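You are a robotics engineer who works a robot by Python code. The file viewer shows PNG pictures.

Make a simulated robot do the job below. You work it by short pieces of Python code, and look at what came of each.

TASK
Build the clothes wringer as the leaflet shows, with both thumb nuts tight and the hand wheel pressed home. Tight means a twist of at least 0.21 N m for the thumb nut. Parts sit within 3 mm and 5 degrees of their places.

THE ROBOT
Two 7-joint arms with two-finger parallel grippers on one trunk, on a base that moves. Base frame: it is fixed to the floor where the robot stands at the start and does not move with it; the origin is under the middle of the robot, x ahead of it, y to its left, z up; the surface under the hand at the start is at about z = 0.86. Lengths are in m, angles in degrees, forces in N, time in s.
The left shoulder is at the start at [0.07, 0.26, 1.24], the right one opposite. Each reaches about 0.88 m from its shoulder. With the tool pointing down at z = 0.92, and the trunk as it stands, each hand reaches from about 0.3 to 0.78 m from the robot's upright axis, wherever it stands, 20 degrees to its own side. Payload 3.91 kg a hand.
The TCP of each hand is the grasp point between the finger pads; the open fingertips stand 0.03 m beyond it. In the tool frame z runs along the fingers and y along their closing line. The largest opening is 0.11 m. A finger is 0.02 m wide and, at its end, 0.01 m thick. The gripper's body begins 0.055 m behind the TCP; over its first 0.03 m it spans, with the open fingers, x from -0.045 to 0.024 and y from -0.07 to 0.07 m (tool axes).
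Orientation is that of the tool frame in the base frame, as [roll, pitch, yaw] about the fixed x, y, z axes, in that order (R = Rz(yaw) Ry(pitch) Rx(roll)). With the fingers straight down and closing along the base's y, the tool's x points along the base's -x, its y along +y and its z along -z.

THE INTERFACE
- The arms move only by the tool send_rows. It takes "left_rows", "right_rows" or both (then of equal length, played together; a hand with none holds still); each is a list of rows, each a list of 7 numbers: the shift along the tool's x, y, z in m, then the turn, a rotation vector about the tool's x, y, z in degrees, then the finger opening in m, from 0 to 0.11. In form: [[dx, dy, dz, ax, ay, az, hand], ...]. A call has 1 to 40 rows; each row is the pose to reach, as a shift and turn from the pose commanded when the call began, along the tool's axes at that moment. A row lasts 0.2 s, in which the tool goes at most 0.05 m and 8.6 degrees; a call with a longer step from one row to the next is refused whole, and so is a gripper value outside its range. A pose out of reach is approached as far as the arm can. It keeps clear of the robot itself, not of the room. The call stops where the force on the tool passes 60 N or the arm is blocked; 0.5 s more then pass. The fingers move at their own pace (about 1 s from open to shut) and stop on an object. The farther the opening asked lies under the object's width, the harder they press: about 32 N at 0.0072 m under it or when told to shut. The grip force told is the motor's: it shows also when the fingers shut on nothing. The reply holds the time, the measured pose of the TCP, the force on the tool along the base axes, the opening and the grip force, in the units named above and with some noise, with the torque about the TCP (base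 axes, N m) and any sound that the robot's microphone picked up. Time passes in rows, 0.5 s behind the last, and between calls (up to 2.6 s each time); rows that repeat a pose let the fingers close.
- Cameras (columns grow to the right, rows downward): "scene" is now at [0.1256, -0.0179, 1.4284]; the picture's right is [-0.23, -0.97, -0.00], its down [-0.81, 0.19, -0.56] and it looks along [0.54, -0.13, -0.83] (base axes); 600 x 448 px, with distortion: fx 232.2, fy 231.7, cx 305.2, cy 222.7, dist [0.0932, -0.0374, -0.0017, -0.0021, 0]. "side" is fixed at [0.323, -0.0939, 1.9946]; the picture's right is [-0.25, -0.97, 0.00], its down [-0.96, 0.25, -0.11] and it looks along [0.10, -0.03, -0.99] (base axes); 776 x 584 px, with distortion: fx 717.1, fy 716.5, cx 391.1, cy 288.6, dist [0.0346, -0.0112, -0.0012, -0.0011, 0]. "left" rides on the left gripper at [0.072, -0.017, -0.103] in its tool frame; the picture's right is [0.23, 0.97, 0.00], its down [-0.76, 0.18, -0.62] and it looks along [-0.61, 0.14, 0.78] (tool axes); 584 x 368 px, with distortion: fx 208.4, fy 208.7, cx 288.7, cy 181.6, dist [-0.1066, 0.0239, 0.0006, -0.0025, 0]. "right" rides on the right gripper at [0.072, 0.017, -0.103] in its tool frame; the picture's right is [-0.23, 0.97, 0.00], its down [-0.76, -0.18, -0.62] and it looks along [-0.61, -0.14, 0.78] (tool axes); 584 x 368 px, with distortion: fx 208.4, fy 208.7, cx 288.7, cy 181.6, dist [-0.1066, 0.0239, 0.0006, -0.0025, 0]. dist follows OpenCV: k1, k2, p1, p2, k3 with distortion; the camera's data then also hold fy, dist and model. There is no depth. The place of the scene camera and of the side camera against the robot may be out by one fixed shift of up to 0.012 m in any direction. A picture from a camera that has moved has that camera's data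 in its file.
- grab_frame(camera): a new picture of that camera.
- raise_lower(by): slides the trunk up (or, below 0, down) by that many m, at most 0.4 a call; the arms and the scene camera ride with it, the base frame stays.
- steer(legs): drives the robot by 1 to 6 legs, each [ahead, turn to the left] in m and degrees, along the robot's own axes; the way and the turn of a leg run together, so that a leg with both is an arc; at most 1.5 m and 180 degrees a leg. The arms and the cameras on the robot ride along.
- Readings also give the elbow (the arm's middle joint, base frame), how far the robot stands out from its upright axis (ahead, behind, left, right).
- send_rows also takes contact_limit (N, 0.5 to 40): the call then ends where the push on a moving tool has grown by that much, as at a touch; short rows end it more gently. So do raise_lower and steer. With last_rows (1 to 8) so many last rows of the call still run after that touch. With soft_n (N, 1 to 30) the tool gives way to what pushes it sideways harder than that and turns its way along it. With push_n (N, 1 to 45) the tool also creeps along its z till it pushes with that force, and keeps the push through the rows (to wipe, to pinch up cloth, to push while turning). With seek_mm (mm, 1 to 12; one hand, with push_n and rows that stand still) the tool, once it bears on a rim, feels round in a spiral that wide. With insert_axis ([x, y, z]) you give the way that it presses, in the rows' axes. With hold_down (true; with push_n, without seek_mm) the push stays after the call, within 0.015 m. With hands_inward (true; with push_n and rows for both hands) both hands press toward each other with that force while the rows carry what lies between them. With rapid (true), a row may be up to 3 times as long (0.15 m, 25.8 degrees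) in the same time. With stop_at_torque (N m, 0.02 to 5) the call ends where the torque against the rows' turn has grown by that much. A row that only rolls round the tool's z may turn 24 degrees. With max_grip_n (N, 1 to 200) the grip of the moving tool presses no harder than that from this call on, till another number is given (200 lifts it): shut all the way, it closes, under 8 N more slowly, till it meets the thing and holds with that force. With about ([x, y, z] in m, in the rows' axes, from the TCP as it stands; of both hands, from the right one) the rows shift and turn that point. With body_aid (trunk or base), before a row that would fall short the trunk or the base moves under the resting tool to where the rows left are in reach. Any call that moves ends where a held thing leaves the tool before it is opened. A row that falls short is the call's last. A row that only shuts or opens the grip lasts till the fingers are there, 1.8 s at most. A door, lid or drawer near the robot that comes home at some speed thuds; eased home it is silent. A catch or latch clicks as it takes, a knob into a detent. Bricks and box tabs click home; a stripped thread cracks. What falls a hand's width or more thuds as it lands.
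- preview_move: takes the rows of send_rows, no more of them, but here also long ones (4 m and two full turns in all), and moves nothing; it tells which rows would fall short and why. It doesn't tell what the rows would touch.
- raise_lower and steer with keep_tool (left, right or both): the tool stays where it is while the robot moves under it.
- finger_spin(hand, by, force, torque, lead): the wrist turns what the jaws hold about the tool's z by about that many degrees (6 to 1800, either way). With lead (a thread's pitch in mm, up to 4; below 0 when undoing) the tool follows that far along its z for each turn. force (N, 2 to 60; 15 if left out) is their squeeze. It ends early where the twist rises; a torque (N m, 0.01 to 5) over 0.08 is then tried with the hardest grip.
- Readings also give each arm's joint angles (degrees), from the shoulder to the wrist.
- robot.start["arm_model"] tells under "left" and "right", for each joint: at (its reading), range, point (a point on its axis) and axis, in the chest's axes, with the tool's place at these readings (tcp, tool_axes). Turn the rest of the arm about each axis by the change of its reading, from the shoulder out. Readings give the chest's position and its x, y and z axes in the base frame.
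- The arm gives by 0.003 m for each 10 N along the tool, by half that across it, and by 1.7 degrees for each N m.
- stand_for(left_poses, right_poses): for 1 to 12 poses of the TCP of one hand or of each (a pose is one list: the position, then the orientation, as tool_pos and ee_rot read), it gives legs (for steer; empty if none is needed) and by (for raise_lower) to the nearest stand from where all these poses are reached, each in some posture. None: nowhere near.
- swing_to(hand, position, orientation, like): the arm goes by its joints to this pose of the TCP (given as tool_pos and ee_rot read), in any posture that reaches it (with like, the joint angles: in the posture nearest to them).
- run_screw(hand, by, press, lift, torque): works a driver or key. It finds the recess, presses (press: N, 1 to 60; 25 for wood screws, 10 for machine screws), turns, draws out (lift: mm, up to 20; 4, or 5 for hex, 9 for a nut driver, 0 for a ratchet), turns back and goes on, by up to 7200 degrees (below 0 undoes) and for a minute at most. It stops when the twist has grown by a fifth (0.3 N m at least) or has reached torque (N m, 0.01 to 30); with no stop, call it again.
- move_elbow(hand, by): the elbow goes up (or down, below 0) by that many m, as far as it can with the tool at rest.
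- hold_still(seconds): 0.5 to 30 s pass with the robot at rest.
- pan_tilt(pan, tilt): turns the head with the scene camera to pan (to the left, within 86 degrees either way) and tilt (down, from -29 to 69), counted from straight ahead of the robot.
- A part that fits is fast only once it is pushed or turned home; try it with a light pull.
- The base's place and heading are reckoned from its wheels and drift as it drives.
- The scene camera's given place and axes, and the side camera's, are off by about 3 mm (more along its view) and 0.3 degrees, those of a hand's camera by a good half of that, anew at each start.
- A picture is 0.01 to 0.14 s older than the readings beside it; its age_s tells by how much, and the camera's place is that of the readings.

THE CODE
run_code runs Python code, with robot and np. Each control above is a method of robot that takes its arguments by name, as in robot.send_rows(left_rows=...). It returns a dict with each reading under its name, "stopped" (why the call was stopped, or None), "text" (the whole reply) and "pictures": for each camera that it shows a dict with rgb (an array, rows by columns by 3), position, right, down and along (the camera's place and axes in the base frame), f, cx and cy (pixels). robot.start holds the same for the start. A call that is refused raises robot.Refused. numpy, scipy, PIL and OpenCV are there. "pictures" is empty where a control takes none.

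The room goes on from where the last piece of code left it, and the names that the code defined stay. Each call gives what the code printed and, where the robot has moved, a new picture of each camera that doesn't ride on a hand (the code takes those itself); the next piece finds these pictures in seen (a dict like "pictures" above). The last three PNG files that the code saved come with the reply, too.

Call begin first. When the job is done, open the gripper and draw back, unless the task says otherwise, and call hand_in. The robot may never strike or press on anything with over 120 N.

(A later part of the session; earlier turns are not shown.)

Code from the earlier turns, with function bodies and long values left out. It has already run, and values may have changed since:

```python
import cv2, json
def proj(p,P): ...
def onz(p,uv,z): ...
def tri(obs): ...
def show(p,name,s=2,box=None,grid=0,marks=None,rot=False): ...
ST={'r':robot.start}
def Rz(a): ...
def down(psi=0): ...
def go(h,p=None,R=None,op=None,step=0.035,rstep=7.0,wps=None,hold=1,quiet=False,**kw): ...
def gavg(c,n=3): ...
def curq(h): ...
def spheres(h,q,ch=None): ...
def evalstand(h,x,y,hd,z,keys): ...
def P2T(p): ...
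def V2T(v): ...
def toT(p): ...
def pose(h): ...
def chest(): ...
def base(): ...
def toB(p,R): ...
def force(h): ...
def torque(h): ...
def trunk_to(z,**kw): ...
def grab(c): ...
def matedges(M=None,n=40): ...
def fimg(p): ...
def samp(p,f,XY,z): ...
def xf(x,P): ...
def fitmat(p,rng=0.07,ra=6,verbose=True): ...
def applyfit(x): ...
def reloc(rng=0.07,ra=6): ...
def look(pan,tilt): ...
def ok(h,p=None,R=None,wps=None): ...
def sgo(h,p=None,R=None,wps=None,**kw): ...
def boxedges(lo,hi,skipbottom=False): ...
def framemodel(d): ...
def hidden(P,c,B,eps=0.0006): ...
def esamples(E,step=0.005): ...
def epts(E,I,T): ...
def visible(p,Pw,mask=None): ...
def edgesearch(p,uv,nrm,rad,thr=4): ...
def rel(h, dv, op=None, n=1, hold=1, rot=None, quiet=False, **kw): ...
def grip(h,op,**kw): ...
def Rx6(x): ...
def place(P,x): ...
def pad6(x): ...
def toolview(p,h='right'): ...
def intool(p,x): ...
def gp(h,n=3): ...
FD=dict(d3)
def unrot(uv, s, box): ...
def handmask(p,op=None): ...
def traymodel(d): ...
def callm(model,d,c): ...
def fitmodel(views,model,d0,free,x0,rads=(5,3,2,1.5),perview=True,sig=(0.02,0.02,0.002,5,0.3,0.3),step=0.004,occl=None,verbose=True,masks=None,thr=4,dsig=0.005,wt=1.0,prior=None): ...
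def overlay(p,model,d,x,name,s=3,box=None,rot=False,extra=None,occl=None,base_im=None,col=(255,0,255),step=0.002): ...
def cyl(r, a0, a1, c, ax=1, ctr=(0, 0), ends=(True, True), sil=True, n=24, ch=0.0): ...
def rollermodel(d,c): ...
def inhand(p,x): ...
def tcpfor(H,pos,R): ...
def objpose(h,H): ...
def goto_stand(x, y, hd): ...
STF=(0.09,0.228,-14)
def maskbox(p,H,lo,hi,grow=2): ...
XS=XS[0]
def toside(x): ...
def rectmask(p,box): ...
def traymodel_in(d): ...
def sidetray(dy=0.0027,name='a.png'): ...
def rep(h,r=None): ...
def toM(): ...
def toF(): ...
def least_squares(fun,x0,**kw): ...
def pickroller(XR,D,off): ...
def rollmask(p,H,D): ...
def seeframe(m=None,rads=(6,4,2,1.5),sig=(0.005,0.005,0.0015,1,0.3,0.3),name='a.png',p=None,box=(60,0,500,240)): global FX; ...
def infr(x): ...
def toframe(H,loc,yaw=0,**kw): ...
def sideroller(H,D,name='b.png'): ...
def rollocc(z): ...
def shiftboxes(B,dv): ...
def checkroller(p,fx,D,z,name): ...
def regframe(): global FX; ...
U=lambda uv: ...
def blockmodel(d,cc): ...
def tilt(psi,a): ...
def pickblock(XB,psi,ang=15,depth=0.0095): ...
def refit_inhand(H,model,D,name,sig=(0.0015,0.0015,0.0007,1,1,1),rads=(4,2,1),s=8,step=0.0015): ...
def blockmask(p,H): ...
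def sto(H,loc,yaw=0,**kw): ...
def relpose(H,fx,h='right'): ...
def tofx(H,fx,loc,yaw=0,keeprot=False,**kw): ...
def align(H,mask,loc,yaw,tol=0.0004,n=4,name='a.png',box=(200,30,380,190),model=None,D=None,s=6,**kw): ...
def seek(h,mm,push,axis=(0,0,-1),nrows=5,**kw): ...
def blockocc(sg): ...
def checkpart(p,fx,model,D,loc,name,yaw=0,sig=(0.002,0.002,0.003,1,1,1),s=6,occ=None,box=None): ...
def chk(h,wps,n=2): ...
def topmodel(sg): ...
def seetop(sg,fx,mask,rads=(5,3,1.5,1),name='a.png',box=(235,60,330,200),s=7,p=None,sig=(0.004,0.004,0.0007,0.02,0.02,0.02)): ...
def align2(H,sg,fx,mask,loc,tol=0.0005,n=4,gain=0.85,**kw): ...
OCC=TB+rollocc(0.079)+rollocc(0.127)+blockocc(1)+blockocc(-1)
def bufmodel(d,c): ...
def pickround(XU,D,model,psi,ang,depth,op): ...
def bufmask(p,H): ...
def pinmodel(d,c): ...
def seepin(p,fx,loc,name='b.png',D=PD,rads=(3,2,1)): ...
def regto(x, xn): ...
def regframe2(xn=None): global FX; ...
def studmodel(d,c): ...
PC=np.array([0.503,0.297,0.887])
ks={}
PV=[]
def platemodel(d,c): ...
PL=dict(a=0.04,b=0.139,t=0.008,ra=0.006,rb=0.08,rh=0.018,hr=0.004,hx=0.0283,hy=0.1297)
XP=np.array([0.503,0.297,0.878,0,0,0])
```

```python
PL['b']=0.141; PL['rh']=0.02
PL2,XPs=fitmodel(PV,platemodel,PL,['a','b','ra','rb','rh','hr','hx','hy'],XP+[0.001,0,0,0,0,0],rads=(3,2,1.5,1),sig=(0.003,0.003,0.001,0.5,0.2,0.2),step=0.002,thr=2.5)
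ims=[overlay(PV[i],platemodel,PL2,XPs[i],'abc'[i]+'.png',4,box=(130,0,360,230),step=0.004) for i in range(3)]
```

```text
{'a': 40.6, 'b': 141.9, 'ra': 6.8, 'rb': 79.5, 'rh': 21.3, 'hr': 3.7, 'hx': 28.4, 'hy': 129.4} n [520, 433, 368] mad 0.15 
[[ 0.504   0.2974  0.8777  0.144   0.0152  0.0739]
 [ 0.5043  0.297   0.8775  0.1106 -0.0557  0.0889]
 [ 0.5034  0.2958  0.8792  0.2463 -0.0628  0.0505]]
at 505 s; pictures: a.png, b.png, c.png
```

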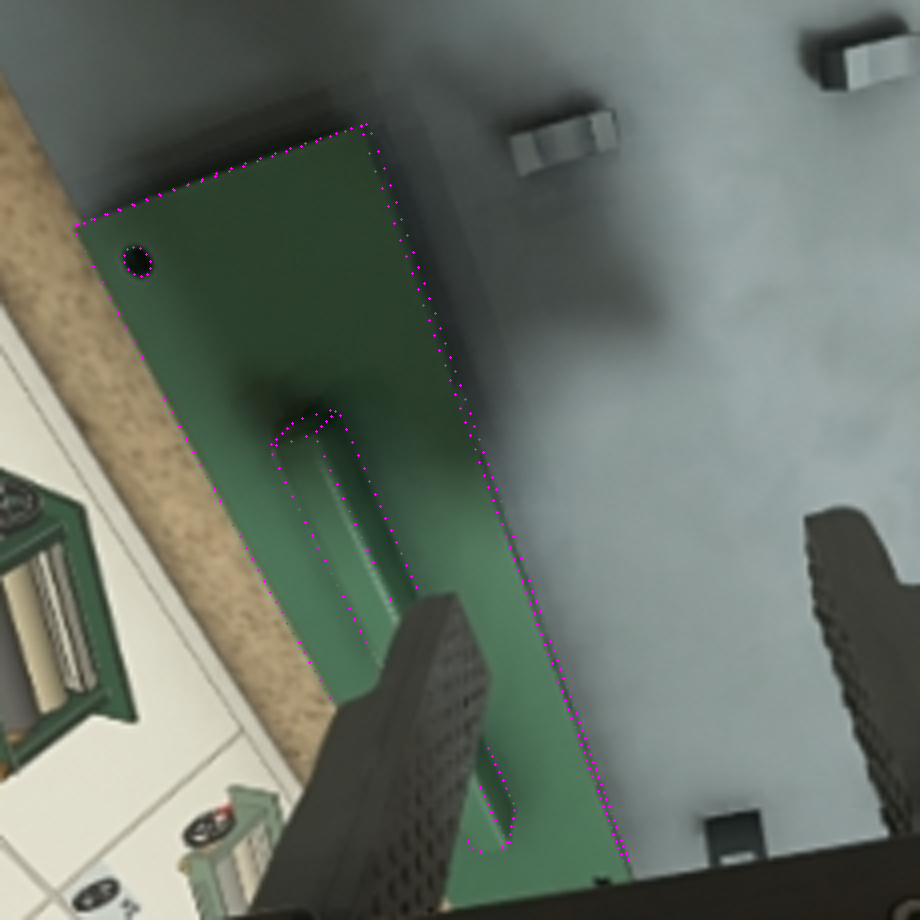

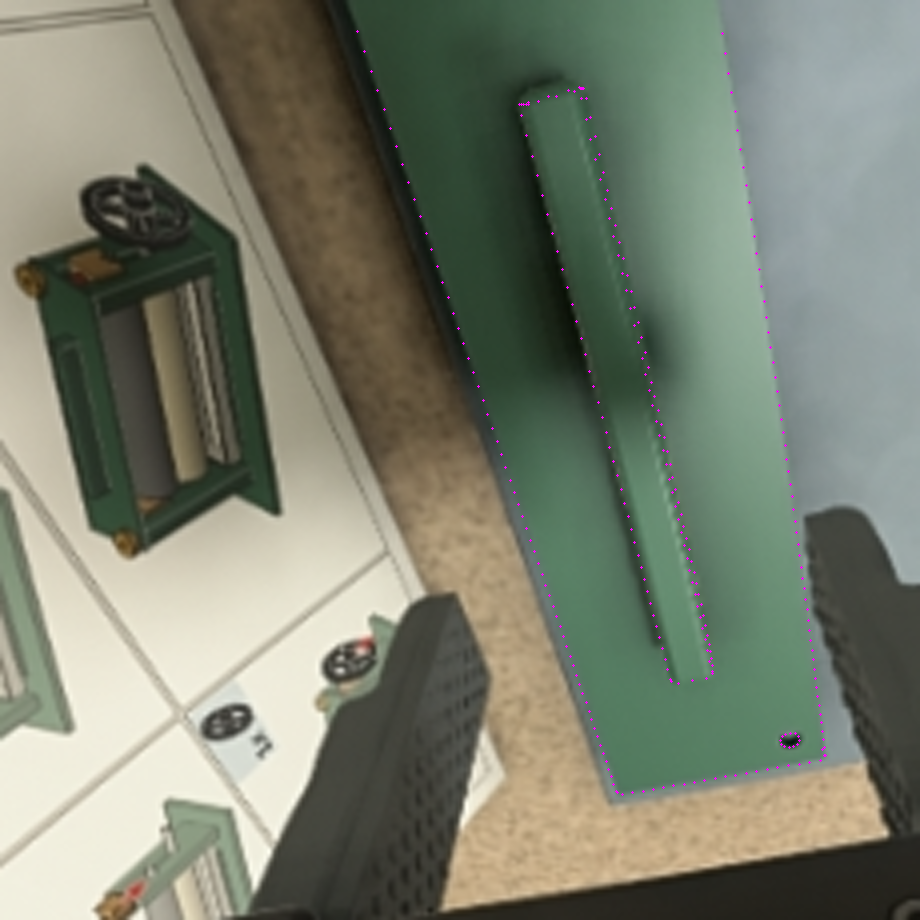

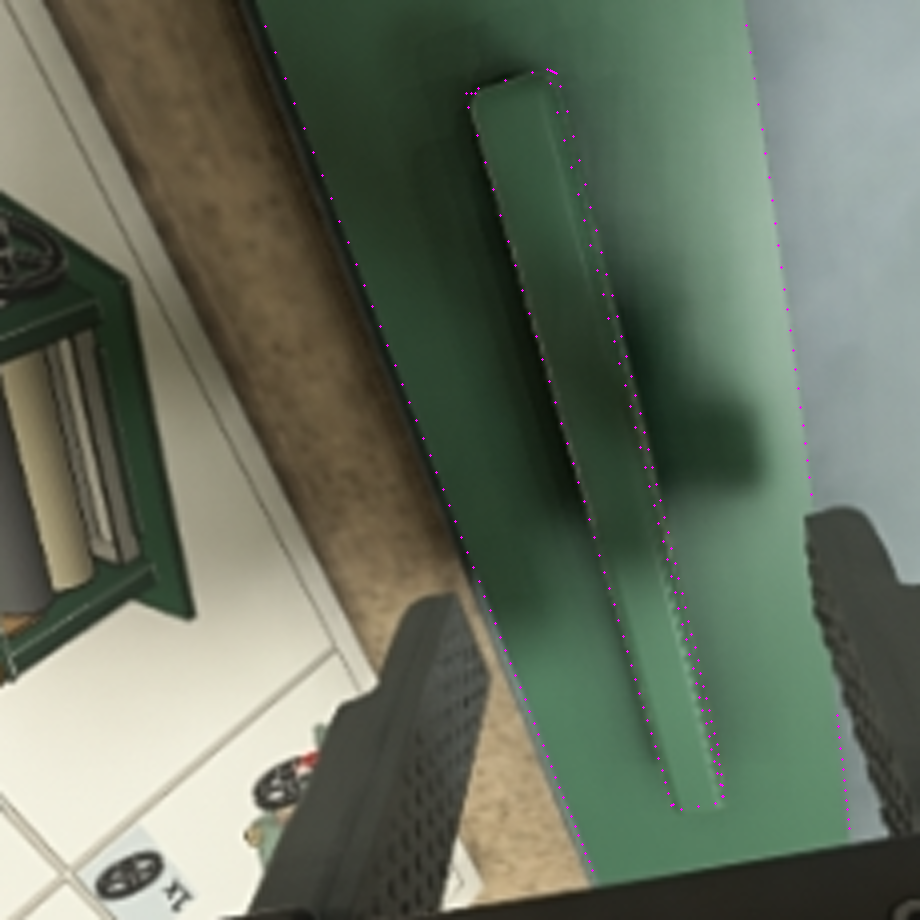

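```python
PL=PL2; XP=XPs.mean(0); XP[4:]=0; XP[2]=0.878
evalstand('right',*STF,1.18,{'seat':(np.array([0.5935,-0.2425,1.087]),down(90)),'hover':(np.array([0.5935,-0.2425,1.125]),down(90))})
R=down(90+XP[3]); r=go('right',place([0,0,0.008+0.03+0.015],XP),R,op=0.03,hold=2,contact_limit=5)
v=gp('right',4); d,X=fitmodel([v],platemodel,PL,[],XP,rads=(3,2,1),sig=(0.002,0.002,0.0007,0.4,0.1,0.1),step=0.002,thr=2.5); XP=X[0].copy()
r=go('right',place([0,0,0.008+0.03+0.0025],XP),R,hold=2,contact_limit=5)
v=gp('right',4); d,X=fitmodel([v],platemodel,PL,[],XP,rads=(3,2,1),sig=(0.002,0.002,0.0007,0.4,0.1,0.1),step=0.002,thr=2.5); XP=X[0].copy()
print(inhand(v,XP))
```

```text
stand right 0.09 0.228 -14 1.18
   seat [ 127.   26. -135.   77.  -72.   38.   30.] m 12 el [ 0.34 -0.25  1.37] wall 0.146 0.145 shelf 0.077 0.077
   hover [ 132.   22. -141.   74.  -71.   45.   28.] m 6 el [ 0.34 -0.23  1.4 ] wall 0.145 0.145 shelf 0.055 0.055
[r] p=[0.5029 0.296  0.9299] z=[-0.002  0.003 -1.   ] x=[ 0.003 -1.    -0.003] F=[-0.9  0.3 -0.5] T=[0.02 0.01 0.01] op=0.0305 gf=0.0 el=[0.36 0.1  1.27] q=[ 106  -10 -123   66  -63   29   82]   
{} n [282] mad 0.18 [[ 0.5031  0.2966  0.8789  0.3326 -0.0058  0.0144]]
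[r] p=[0.504  0.2973 0.9193] z=[-0.002  0.003 -1.   ] x=[ 0.003 -1.    -0.003] F=[-0.6 -0.2 -0.1] T=[-0.01  0.02  0.  ] op=0.0305 gf=0.1 el=[0.36 0.11 1.25] q=[ 105  -10 -123   65  -62   28   82]   
{} n [277] mad 0.19 [[ 0.5037  0.2964  0.879   0.4448  0.0042 -0.0254]]
(array([0.0011, 0.0002, 0.0403]), array([[-0.0048, -1.    , -0.0034],
       [-1.    ,  0.0048,  0.0022],
       [-0.0022,  0.0034, -1.    ]]))
at 508 s; pictures: scene, side
```

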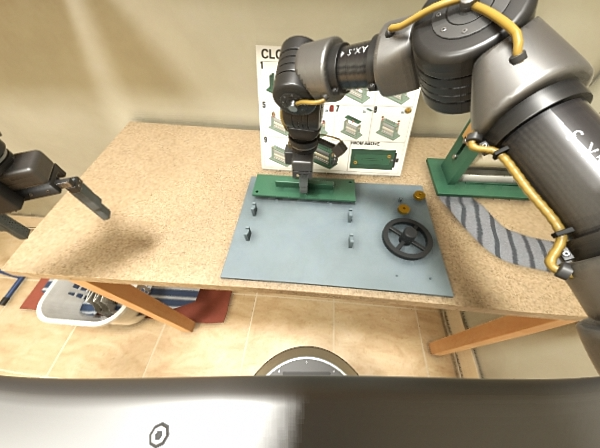

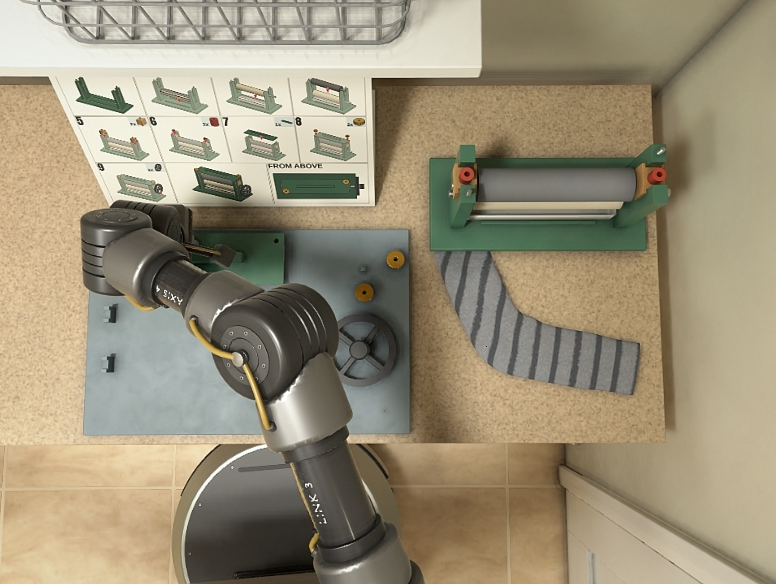

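```python
grip('right',0.0); vg=gp('right',4)
d,X=fitmodel([vg],platemodel,PL,[],XP,rads=(2,1),sig=(0.002,0.002,0.0007,0.4,0.1,0.1),step=0.002,thr=2.5); HP=inhand(vg,X[0]); print(HP)
r=rel('right',[0,0,0.025],n=10,hold=4); print(r['right_mean force'])
HP2=refit_inhand(HP,platemodel,PL,'a.png',sig=(0.0015,0.0015,0.001,0.5,1,0.5),rads=(3,2,1),s=4,step=0.002); print(HP2)
```

```text
[r] p=[0.5041 0.2974 0.9192] z=[-0.     0.002 -1.   ] x=[ 0.005 -1.    -0.002] F=[-0.7  0.1  0.9] T=[ 0.09 -0.05 -0.01] op=0.0139 gf=32.8 el=[0.36 0.11 1.25] q=[ 105  -10 -123   65  -62   28   82]   
{} n [240] mad 0.16 [[ 0.5043  0.2966  0.8791  0.5656  0.0133 -0.044 ]]
(array([ 0.0009, -0.0002,  0.0401]), array([[-0.0052, -1.    , -0.0015],
       [-1.    ,  0.0052,  0.0008],
       [-0.0008,  0.0015, -1.    ]]))
[r] p=[0.5044 0.2966 0.9442] z=[-0.004  0.003 -1.   ] x=[ 0.003 -1.    -0.003] F=[-0.7  0.3 -4.1] T=[ 0.   -0.04  0.01] op=0.0139 gf=31.9 el=[0.36 0.11 1.27] q=[ 108  -10 -122   65  -64   30   82]   
[-0.22, -0.21, -4.86]
{} n [250] mad 0.16 [[0.5044 0.2958 0.9041 0.4613 0.0312 0.0914]]
in hand [ 0.0009 -0.0002  0.0401] change [-0.     -0.     -0.     -0.0046 -0.0831 -0.0641]
(array([ 0.0009, -0.0002,  0.0401]), array([[-0.0051, -1.    , -0.003 ],
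       [-1.    ,  0.0051,  0.0019],
       [-0.0019,  0.003 , -1.    ]]))
at 512 s; pictures: scene, side, a.png
```

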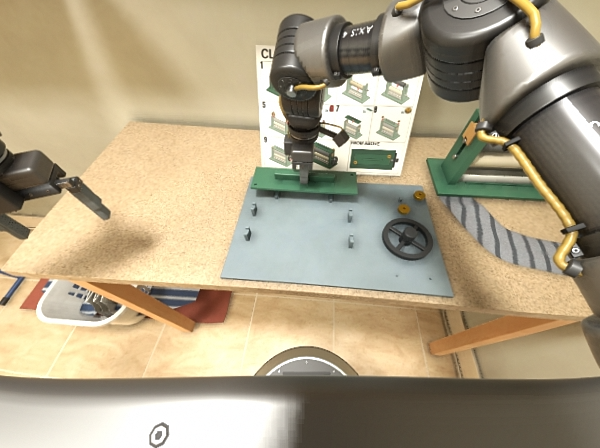

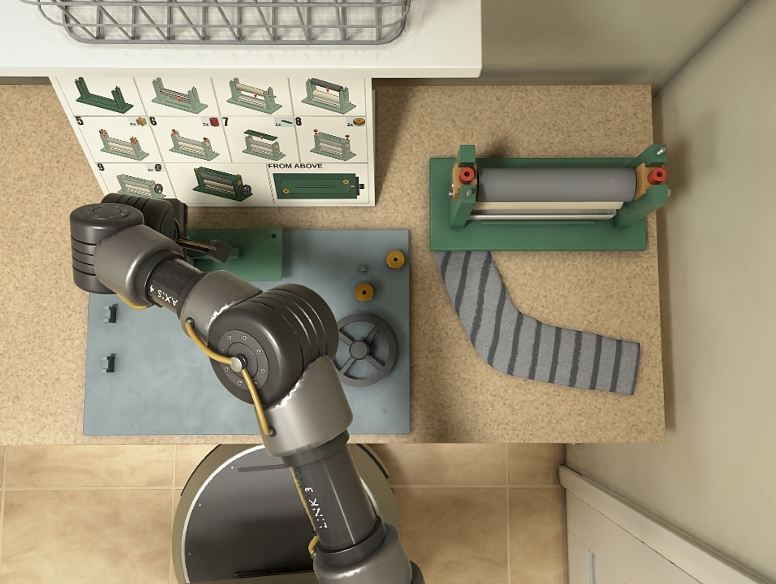

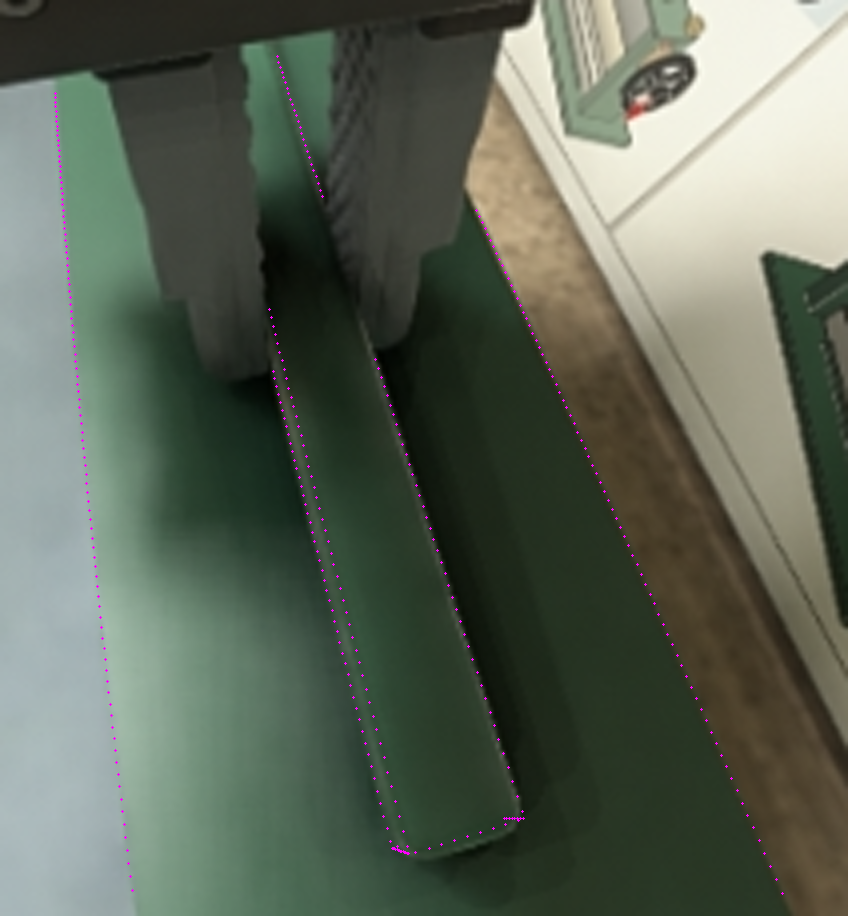

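```python
HP=HP2
r=sgo('right',wps=[([0.48,0.28,1.0],down(90)),([0.35,0.105,1.11],down(108))],step=0.025)
toF(); rep('right')
def platemask(p,H): return maskbox(p,H,[-0.042,-0.143,0],[0.042,0.143,0.01],2)
r=sgo('right',[0.49,-0.2425,1.125],down(90),hold=3,step=0.025)
p,fx=seeframe(lambda p:platemask(p,HP),rads=(10,7,4,2,1.5),sig=(0.01,0.01,0.0015,1,0.3,0.3),box=(0,0,584,300))
```

```text
[r] p=[0.3503 0.1052 1.1075] z=[ 0.006 -0.002 -1.   ] x=[ 0.308 -0.951  0.003] F=[ 0.6  0.5 -4. ] T=[-0.02 -0.01  0.  ] op=0.0139 gf=32.1 el=[ 0.29 -0.13  1.41] q=[ 133   26 -107  124  -70   32   85]   
legs [[  0.168 -18.768]]
base [  0.0892   0.2257 -14.5324] None []
mat fit [ 5.7 -8.5] -0.19 n [2, 34, 32, 31] res [2.6, -0.0, 0.9, 1.0]
base now [  0.086    0.2273 -14.338 ]
[r] p=[ 0.4438 -0.0403  1.1087] z=[ 0.007 -0.005 -1.   ] x=[-0.018 -1.     0.005] F=[-0.1 -0.5 -4.6] T=[-0.03  0.    0.05] op=0.0139 gf=32.1 el=[ 0.31 -0.24  1.41] q=[ 133   26 -107  124  -70   32   85]   
[r] p=[ 0.49   -0.2449  1.1251] z=[ 0.002  0.002 -1.   ] x=[-0.001 -1.    -0.002] F=[ 0.2 -0.1 -4.2] T=[0.01 0.02 0.  ] op=0.0139 gf=32.5 el=[ 0.24 -0.3   1.41] q=[ 140   37 -133  100  -75   36   38]   
{} n [56] mad 0.07 [[ 0.591  -0.2437  0.858   0.2451 -0.0758 -0.017 ]]
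at 521 s; pictures: scene, side, a.png
```

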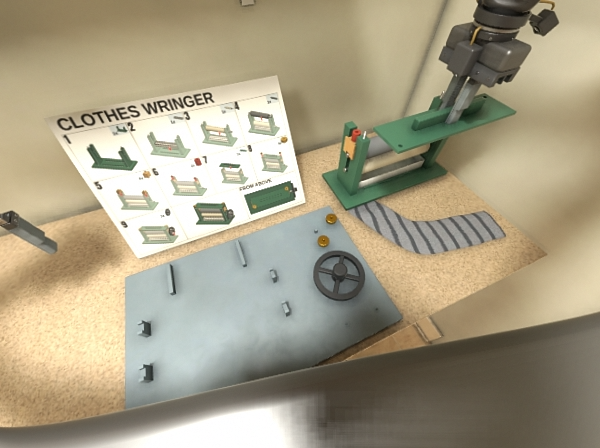

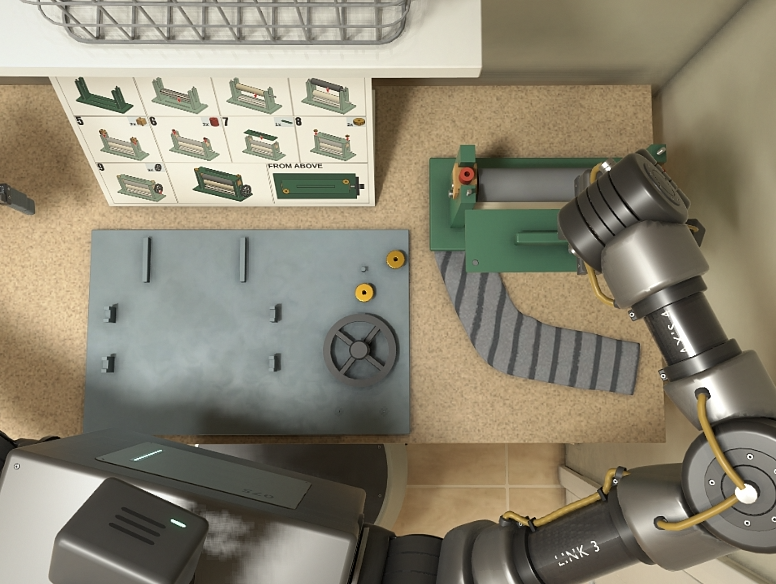

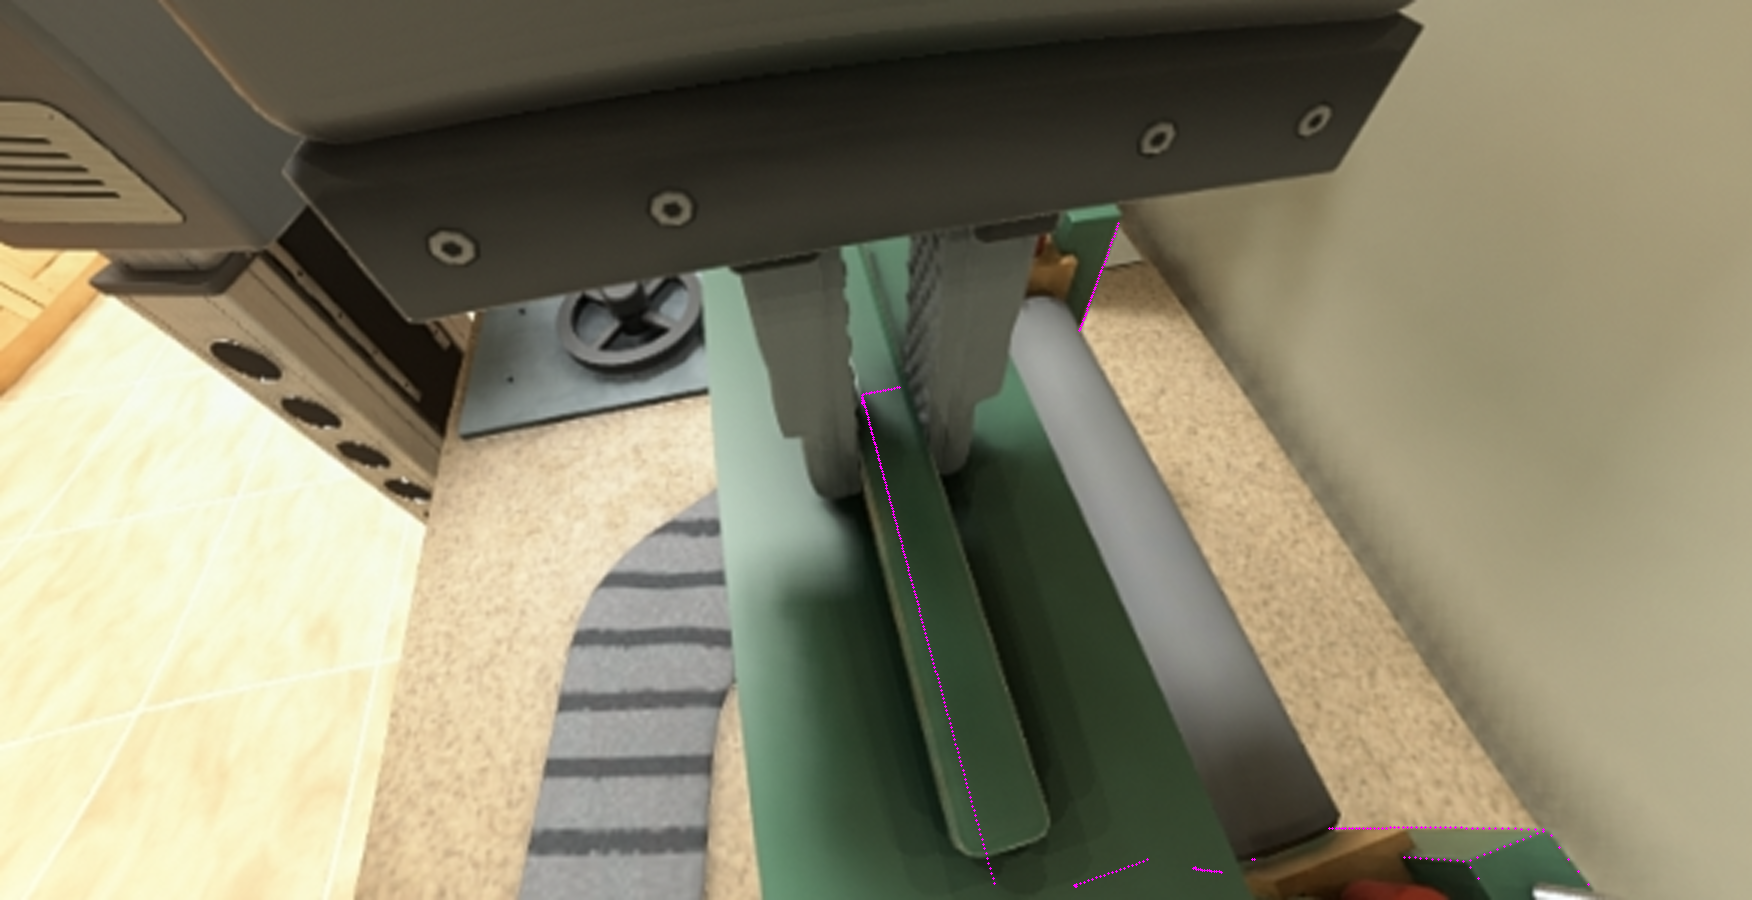

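```python
print(OCC, XS)
FX=np.array([0.592,-0.243,0.8597,0.2,0,0])
pp,RR=tcpfor(HP,place([0,0,0.2045+0.014],FX),Rz(FX[3]))
r=sgo('right',pp,RR,hold=3,step=0.02,contact_limit=5)
def armmask(p,h='right'):
    m=np.full(p['rgb'].shape[:2],255,np.uint8); t,R=pose(h); o=ST['r'][h+'_opening']/2
    for c,r_ in spheres(h,curq(h),None):
        if np.linalg.norm(c-t)<0.12: continue
        dd=(c-p['position'])@p['along']
        if dd<0.15: continue
        a=np.linspace(0,2*np.pi,16); P=c+r_*(np.outer(np.cos(a),p['right'])+np.outer(np.sin(a),p['down'])); uv=proj(p,P)
        if np.abs(uv).max()<2000: cv2.fillConvexPoly(m,cv2.convexHull(np.round(uv).astype(np.int32)),0)
    for lo,hi in (([-0.013,-o-0.02,-0.056],[0.013,o+0.02,0.031]),([-0.047,-0.072,-0.13],[0.03,0.072,-0.054]),([0.03,-0.005,-0.135],[0.11,0.04,-0.085])):
        P=np.array([[x,y,z] for x in (lo[0],hi[0]) for y in (lo[1],hi[1]) for z in (lo[2],hi[2])]); cv2.fillConvexPoly(m,cv2.convexHull(np.round(proj(p,t+P@R.T)).astype(np.int32)),0)
    return m
def relview(p,x):
    q=dict(p); Rf=Rx6(x); q['position']=Rf.T@(p['position']-x[:3])
    for k in ('right','down','along'): q[k]=Rf.T@p[k]
    if 'tcp' in p: q['tcp']=(Rf.T@(p['tcp'][0]-x[:3]),Rf.T@p['tcp'][1])
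    return q
FXC={'scene':FX.copy(),'side':np.array(XS).copy()}
def seeplate(x0,n=6,rads=(3,2,1,0.8),frads=(3,2,1,0.8),pics=True,extra=[],sig=(0.004,0.004,0.002,0.7,0.3,0.3)):
    vs=[];ms=[]
    occ=OCC+[(list(x0[:3]+[-0.042,-0.143,0]),list(x0[:3]+[0.042,0.143,0.009]))]
    for c in ('scene','side'):
        p=gavg(c,n); m=armmask(p)
        d,X=fitmodel([p],framemodel,FD,[],FXC[c],rads=frads,masks=[m],occl=occ,sig=(0.005,0.005,0.002,0.7,0.2,0.2),step=0.003); FXC[c]=X[0].copy()
        vs.append(relview(p,X[0])); ms.append(m)
    d,X=fitmodel(vs,platemodel,PL,[],x0,rads=rads,perview=False,masks=ms,sig=sig,step=0.003,thr=2.5)
    if pics:
        for v,nm in zip(vs,'ab'):
            uv=proj(v,np.array([[x,y,z] for x in(-.08,.08) for y in(-.18,.18) for z in (0,.23)])); lo=np.maximum(uv.min(0),0); hi=np.minimum(uv.max(0),v['rgb'].shape[1::-1]); bx=(*lo,*hi)
            im=overlay(v,framemodel,FD,np.zeros(6),None,5,box=bx,occl=occ,step=0.004); overlay(v,platemodel,PL,X[0],nm+'.png',5,box=bx,base_im=im,col=(255,255,0),step=0.004)
    return X[0],vs
xp,vs=seeplate(np.array([0,0,0.2185,0,0,0]),rads=(4,3,2,1,0.8),frads=(5,3,2,1,0.8)); print(xp, relpose(HP,FX))
```

```text
[([-0.027, -0.1165, 0.012], [0.027, 0.1165, 0.0404]), ([-0.017, -0.112, 0.062], [0.017, 0.112, 0.096]), ([-0.023, -0.112, 0.07], [0.023, 0.112, 0.088]), ([-0.009, -0.112, 0.056], [0.009, 0.112, 0.10200000000000001]), ([-0.005, -0.183, 0.074], [0.005, 0.146, 0.084]), ([-0.017, -0.112, 0.11], [0.017, 0.112, 0.14400000000000002]), ([-0.023, -0.112, 0.11800000000000001], [0.023, 0.112, 0.136]), ([-0.009, -0.112, 0.10400000000000001], [0.009, 0.112, 0.15]), ([-0.005, -0.183, 0.122], [0.005, 0.146, 0.132]), ([-0.0212, 0.11415064957740281, 0.127], [0.0212, 0.14435064957740282, 0.164]), ([-0.0212, -0.14435064957740282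, 0.127], [0.0212, -0.11415064957740281, 0.164])] [ 0.5954 -0.2435  0.8574  0.0508  0.0124  0.2035]
[r] p=[ 0.5911 -0.24    1.1173] z=[ 0.002  0.003 -1.   ] x=[-0.001 -1.    -0.003] F=[ 0.4  0.2 -4.2] T=[-0.02 -0.03  0.02] op=0.0139 gf=32.5 el=[ 0.34 -0.23  1.39] q=[ 130   22 -138   72  -73   43   27]   
{} n [95] mad 0.13 [[ 0.586  -0.2473  0.8588 -0.0585  0.0743 -0.0377]]
{} n [240] mad 0.13 [[ 0.5938 -0.2424  0.8579 -0.0237  0.16    0.1396]]
{} n [33, 150] mad 0.12 [[ 0.0044  0.0015  0.2189 -0.1352  0.0971 -0.0048]]
[ 0.0044  0.0015  0.2189 -0.1352  0.0971 -0.0048] [-0.0007  0.0022  0.2175  0.0548  0.0296 -0.2086]
at 526 s; pictures: scene, side, a.png, b.png
```

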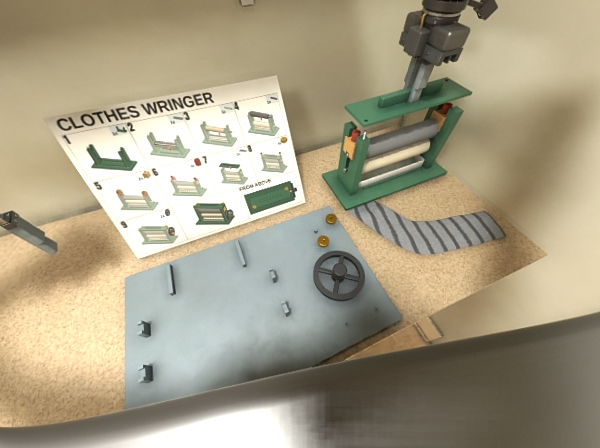

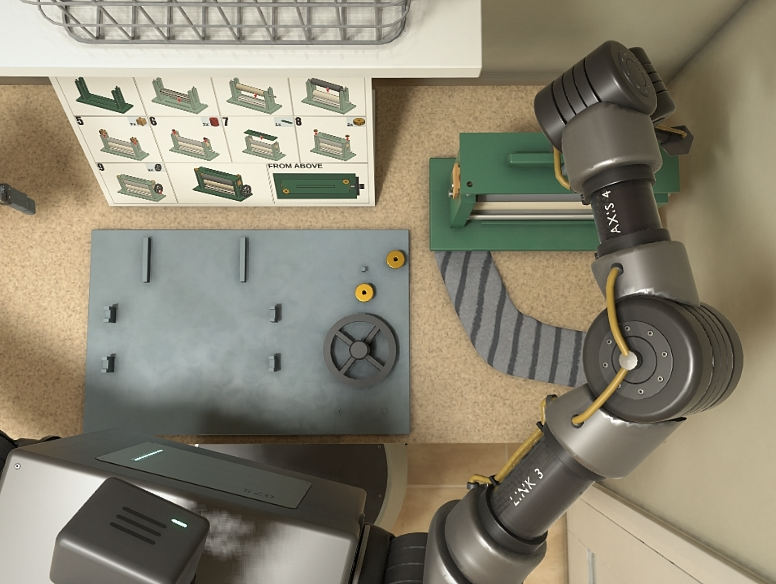

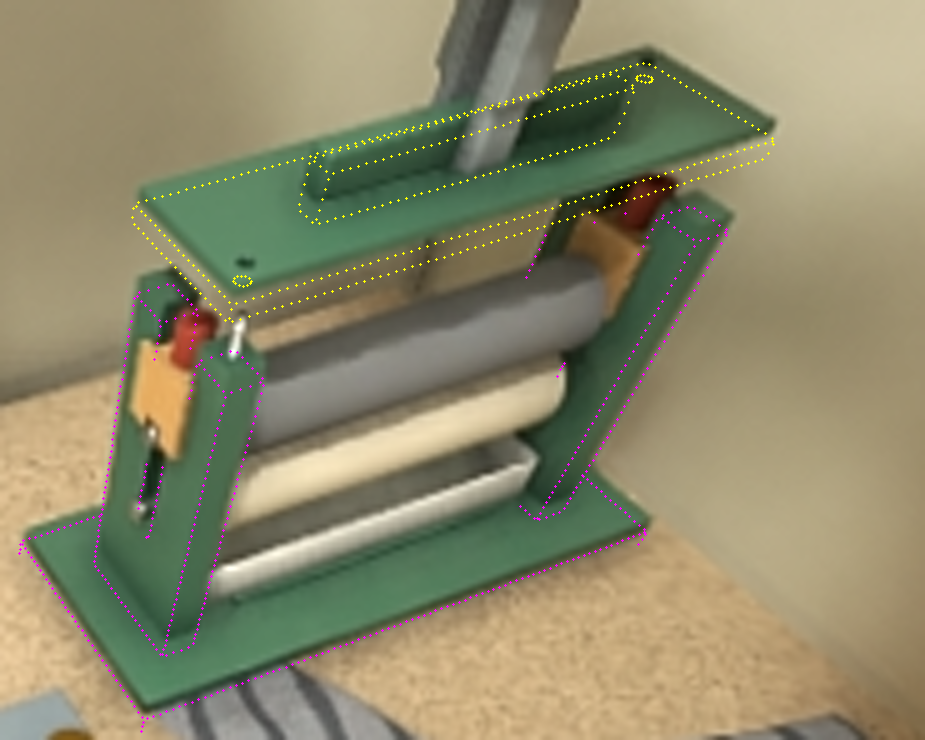

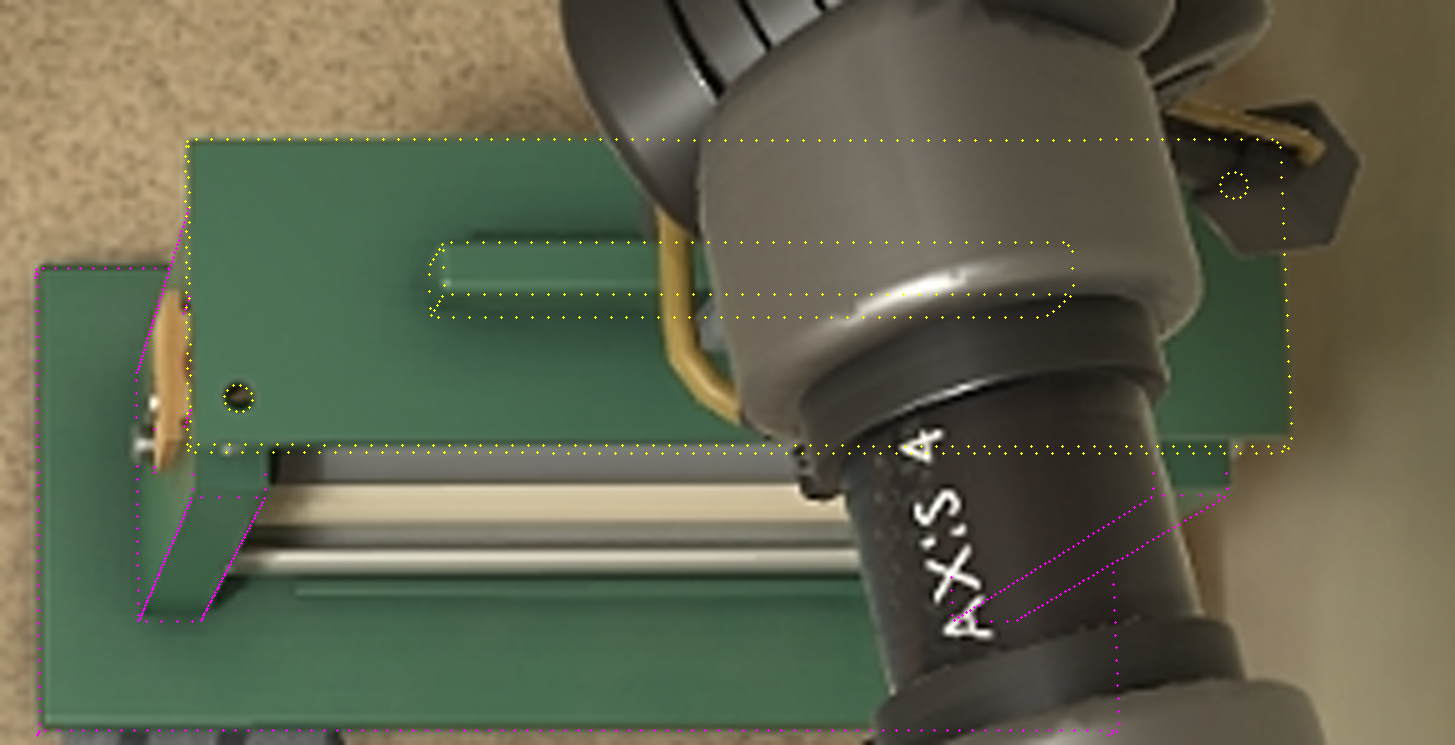

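```python
show(vs[1],'a.png',14,box=(425,120,510,230),grid=5)
ps=gavg('scene',6); m=armmask(ps)
occ=OCC+[([-0.042,-0.143,0.2185],[0.042,0.143,0.228])]
for dx,dz in [(0.008,0.004),(0.012,0),(0.004,0.008),(0.0,0.01)]:
    d,X=fitmodel([ps],framemodel,FD,[],FX+[dx,-0.002,dz,0,0,0],rads=(4,3,2,1,0.8),masks=[m],occl=occ,sig=(0.008,0.008,0.008,0.7,0.3,0.3),step=0.003)
overlay(ps,framemodel,FD,X[0],'b.png',6,box=(315,65,490,215),occl=occ,step=0.004);
```

```text
{} n [106] mad 0.09 [[ 0.5797 -0.244   0.8703 -0.5993  0.0561  0.0441]]
{} n [92] mad 0.09 [[ 0.5886 -0.2498  0.8552 -0.3633  0.0903 -0.0266]]
{} n [106] mad 0.09 [[ 0.5792 -0.2435  0.8709 -0.5472  0.0851  0.0397]]
{} n [107] mad 0.09 [[ 0.5789 -0.2431  0.8713 -0.499   0.1033  0.0355]]
at 526 s; pictures: a.png, b.png
```

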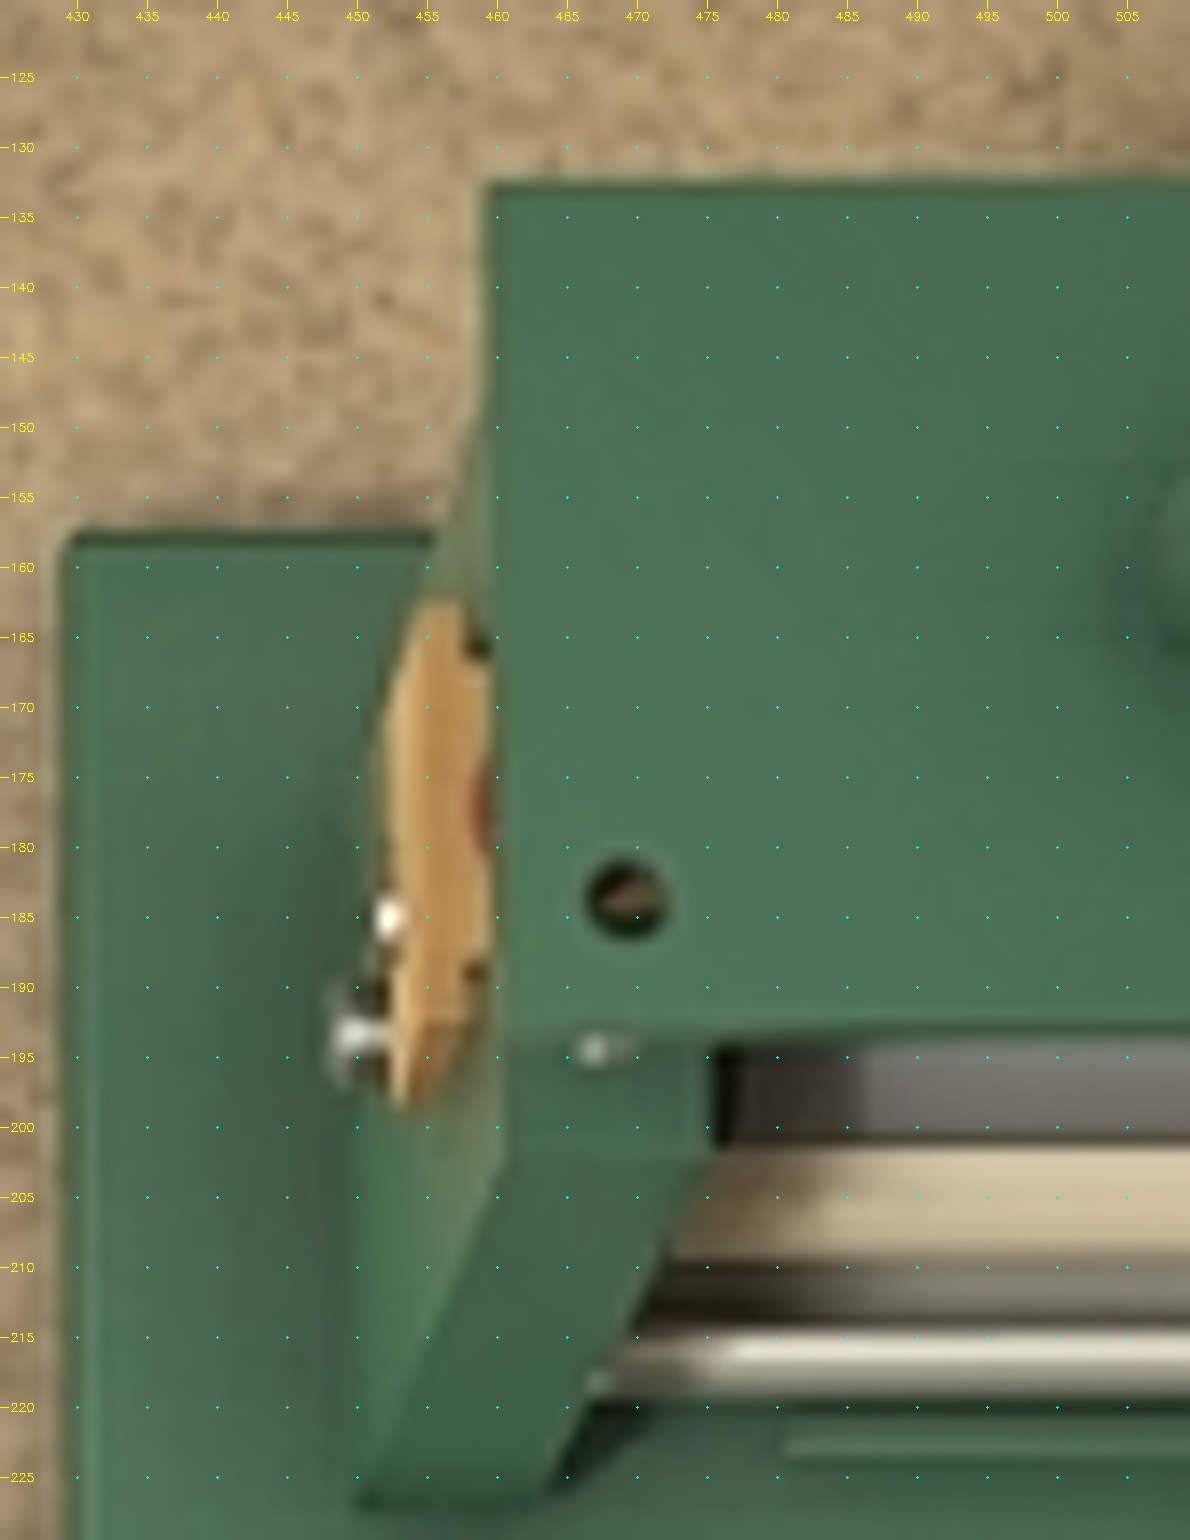

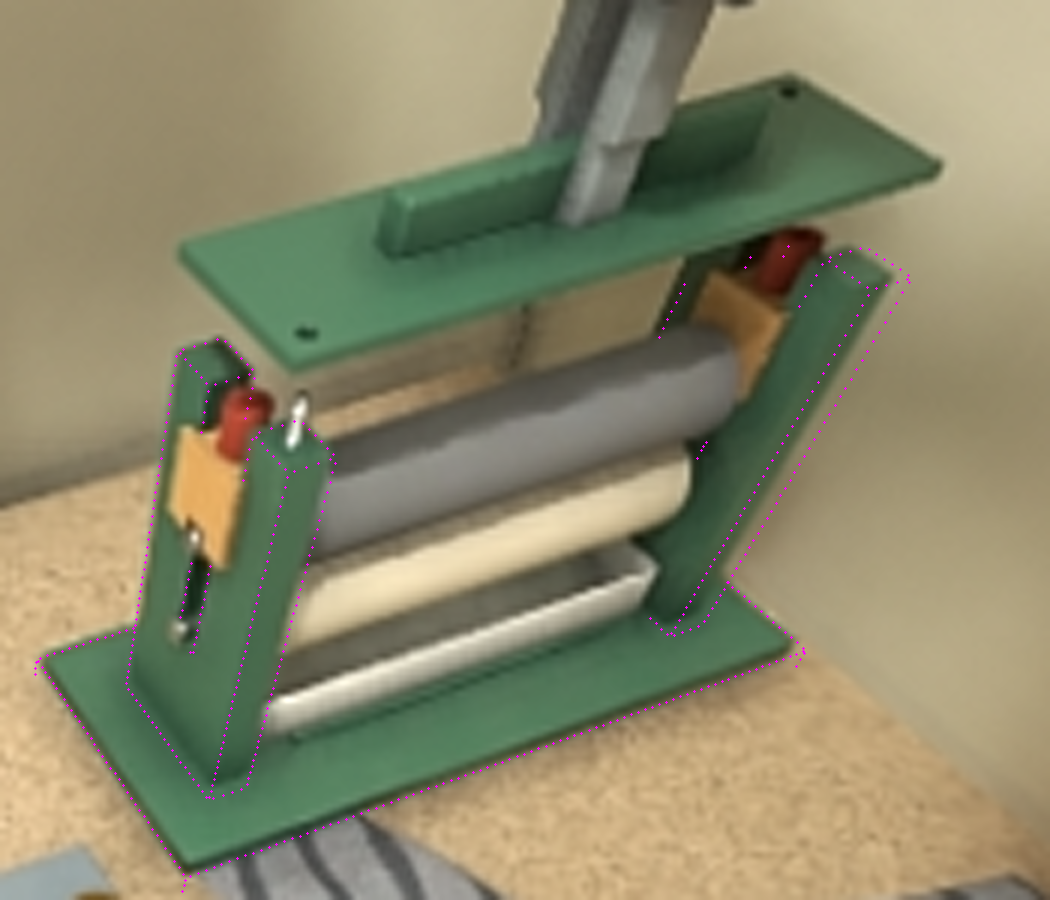

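```python
show(ps['rgb']*(m[...,None]>0),'c.png',1)
def gripmask(p,h='right'):
    m=np.full(p['rgb'].shape[:2],255,np.uint8); t,R=pose(h); o=ST['r'][h+'_opening']/2
    for lo,hi in (([-0.013,-o-0.02,-0.056],[0.013,o+0.02,0.031]),([-0.047,-0.072,-0.13],[0.03,0.072,-0.054])):
        P=np.array([[x,y,z] for x in (lo[0],hi[0]) for y in (lo[1],hi[1]) for z in (lo[2],hi[2])]); cv2.fillConvexPoly(m,cv2.convexHull(np.round(proj(p,t+P@R.T)).astype(np.int32)),0)
    return m
m=gripmask(ps)
for dx,dz in [(0.008,0.004),(0.012,0),(0.004,0.008),(0.0,0.01)]:
    d,X=fitmodel([ps],framemodel,FD,[],FX+[dx,-0.002,dz,0,0,0],rads=(4,3,2,1,0.8),masks=[m],occl=occ,sig=(0.008,0.008,0.008,0.7,0.3,0.3),step=0.003)
overlay(ps,framemodel,FD,X[0],'b.png',6,box=(315,65,490,215),occl=occ,step=0.004);
```

```text
{} n [617] mad 0.1 [[ 0.5909 -0.2527  0.863  -0.4855 -0.1286  0.2176]]
{} n [255] mad 0.12 [[ 0.6056 -0.2438  0.8692 -0.0151 -0.2287 -0.0707]]
{} n [613] mad 0.09 [[ 0.5908 -0.2526  0.8631 -0.4786 -0.1249  0.2164]]
{} n [432] mad 0.16 [[ 0.5845 -0.2458  0.8665  0.4751 -0.4489  0.0366]]
at 526 s; pictures: c.png, b.png
```

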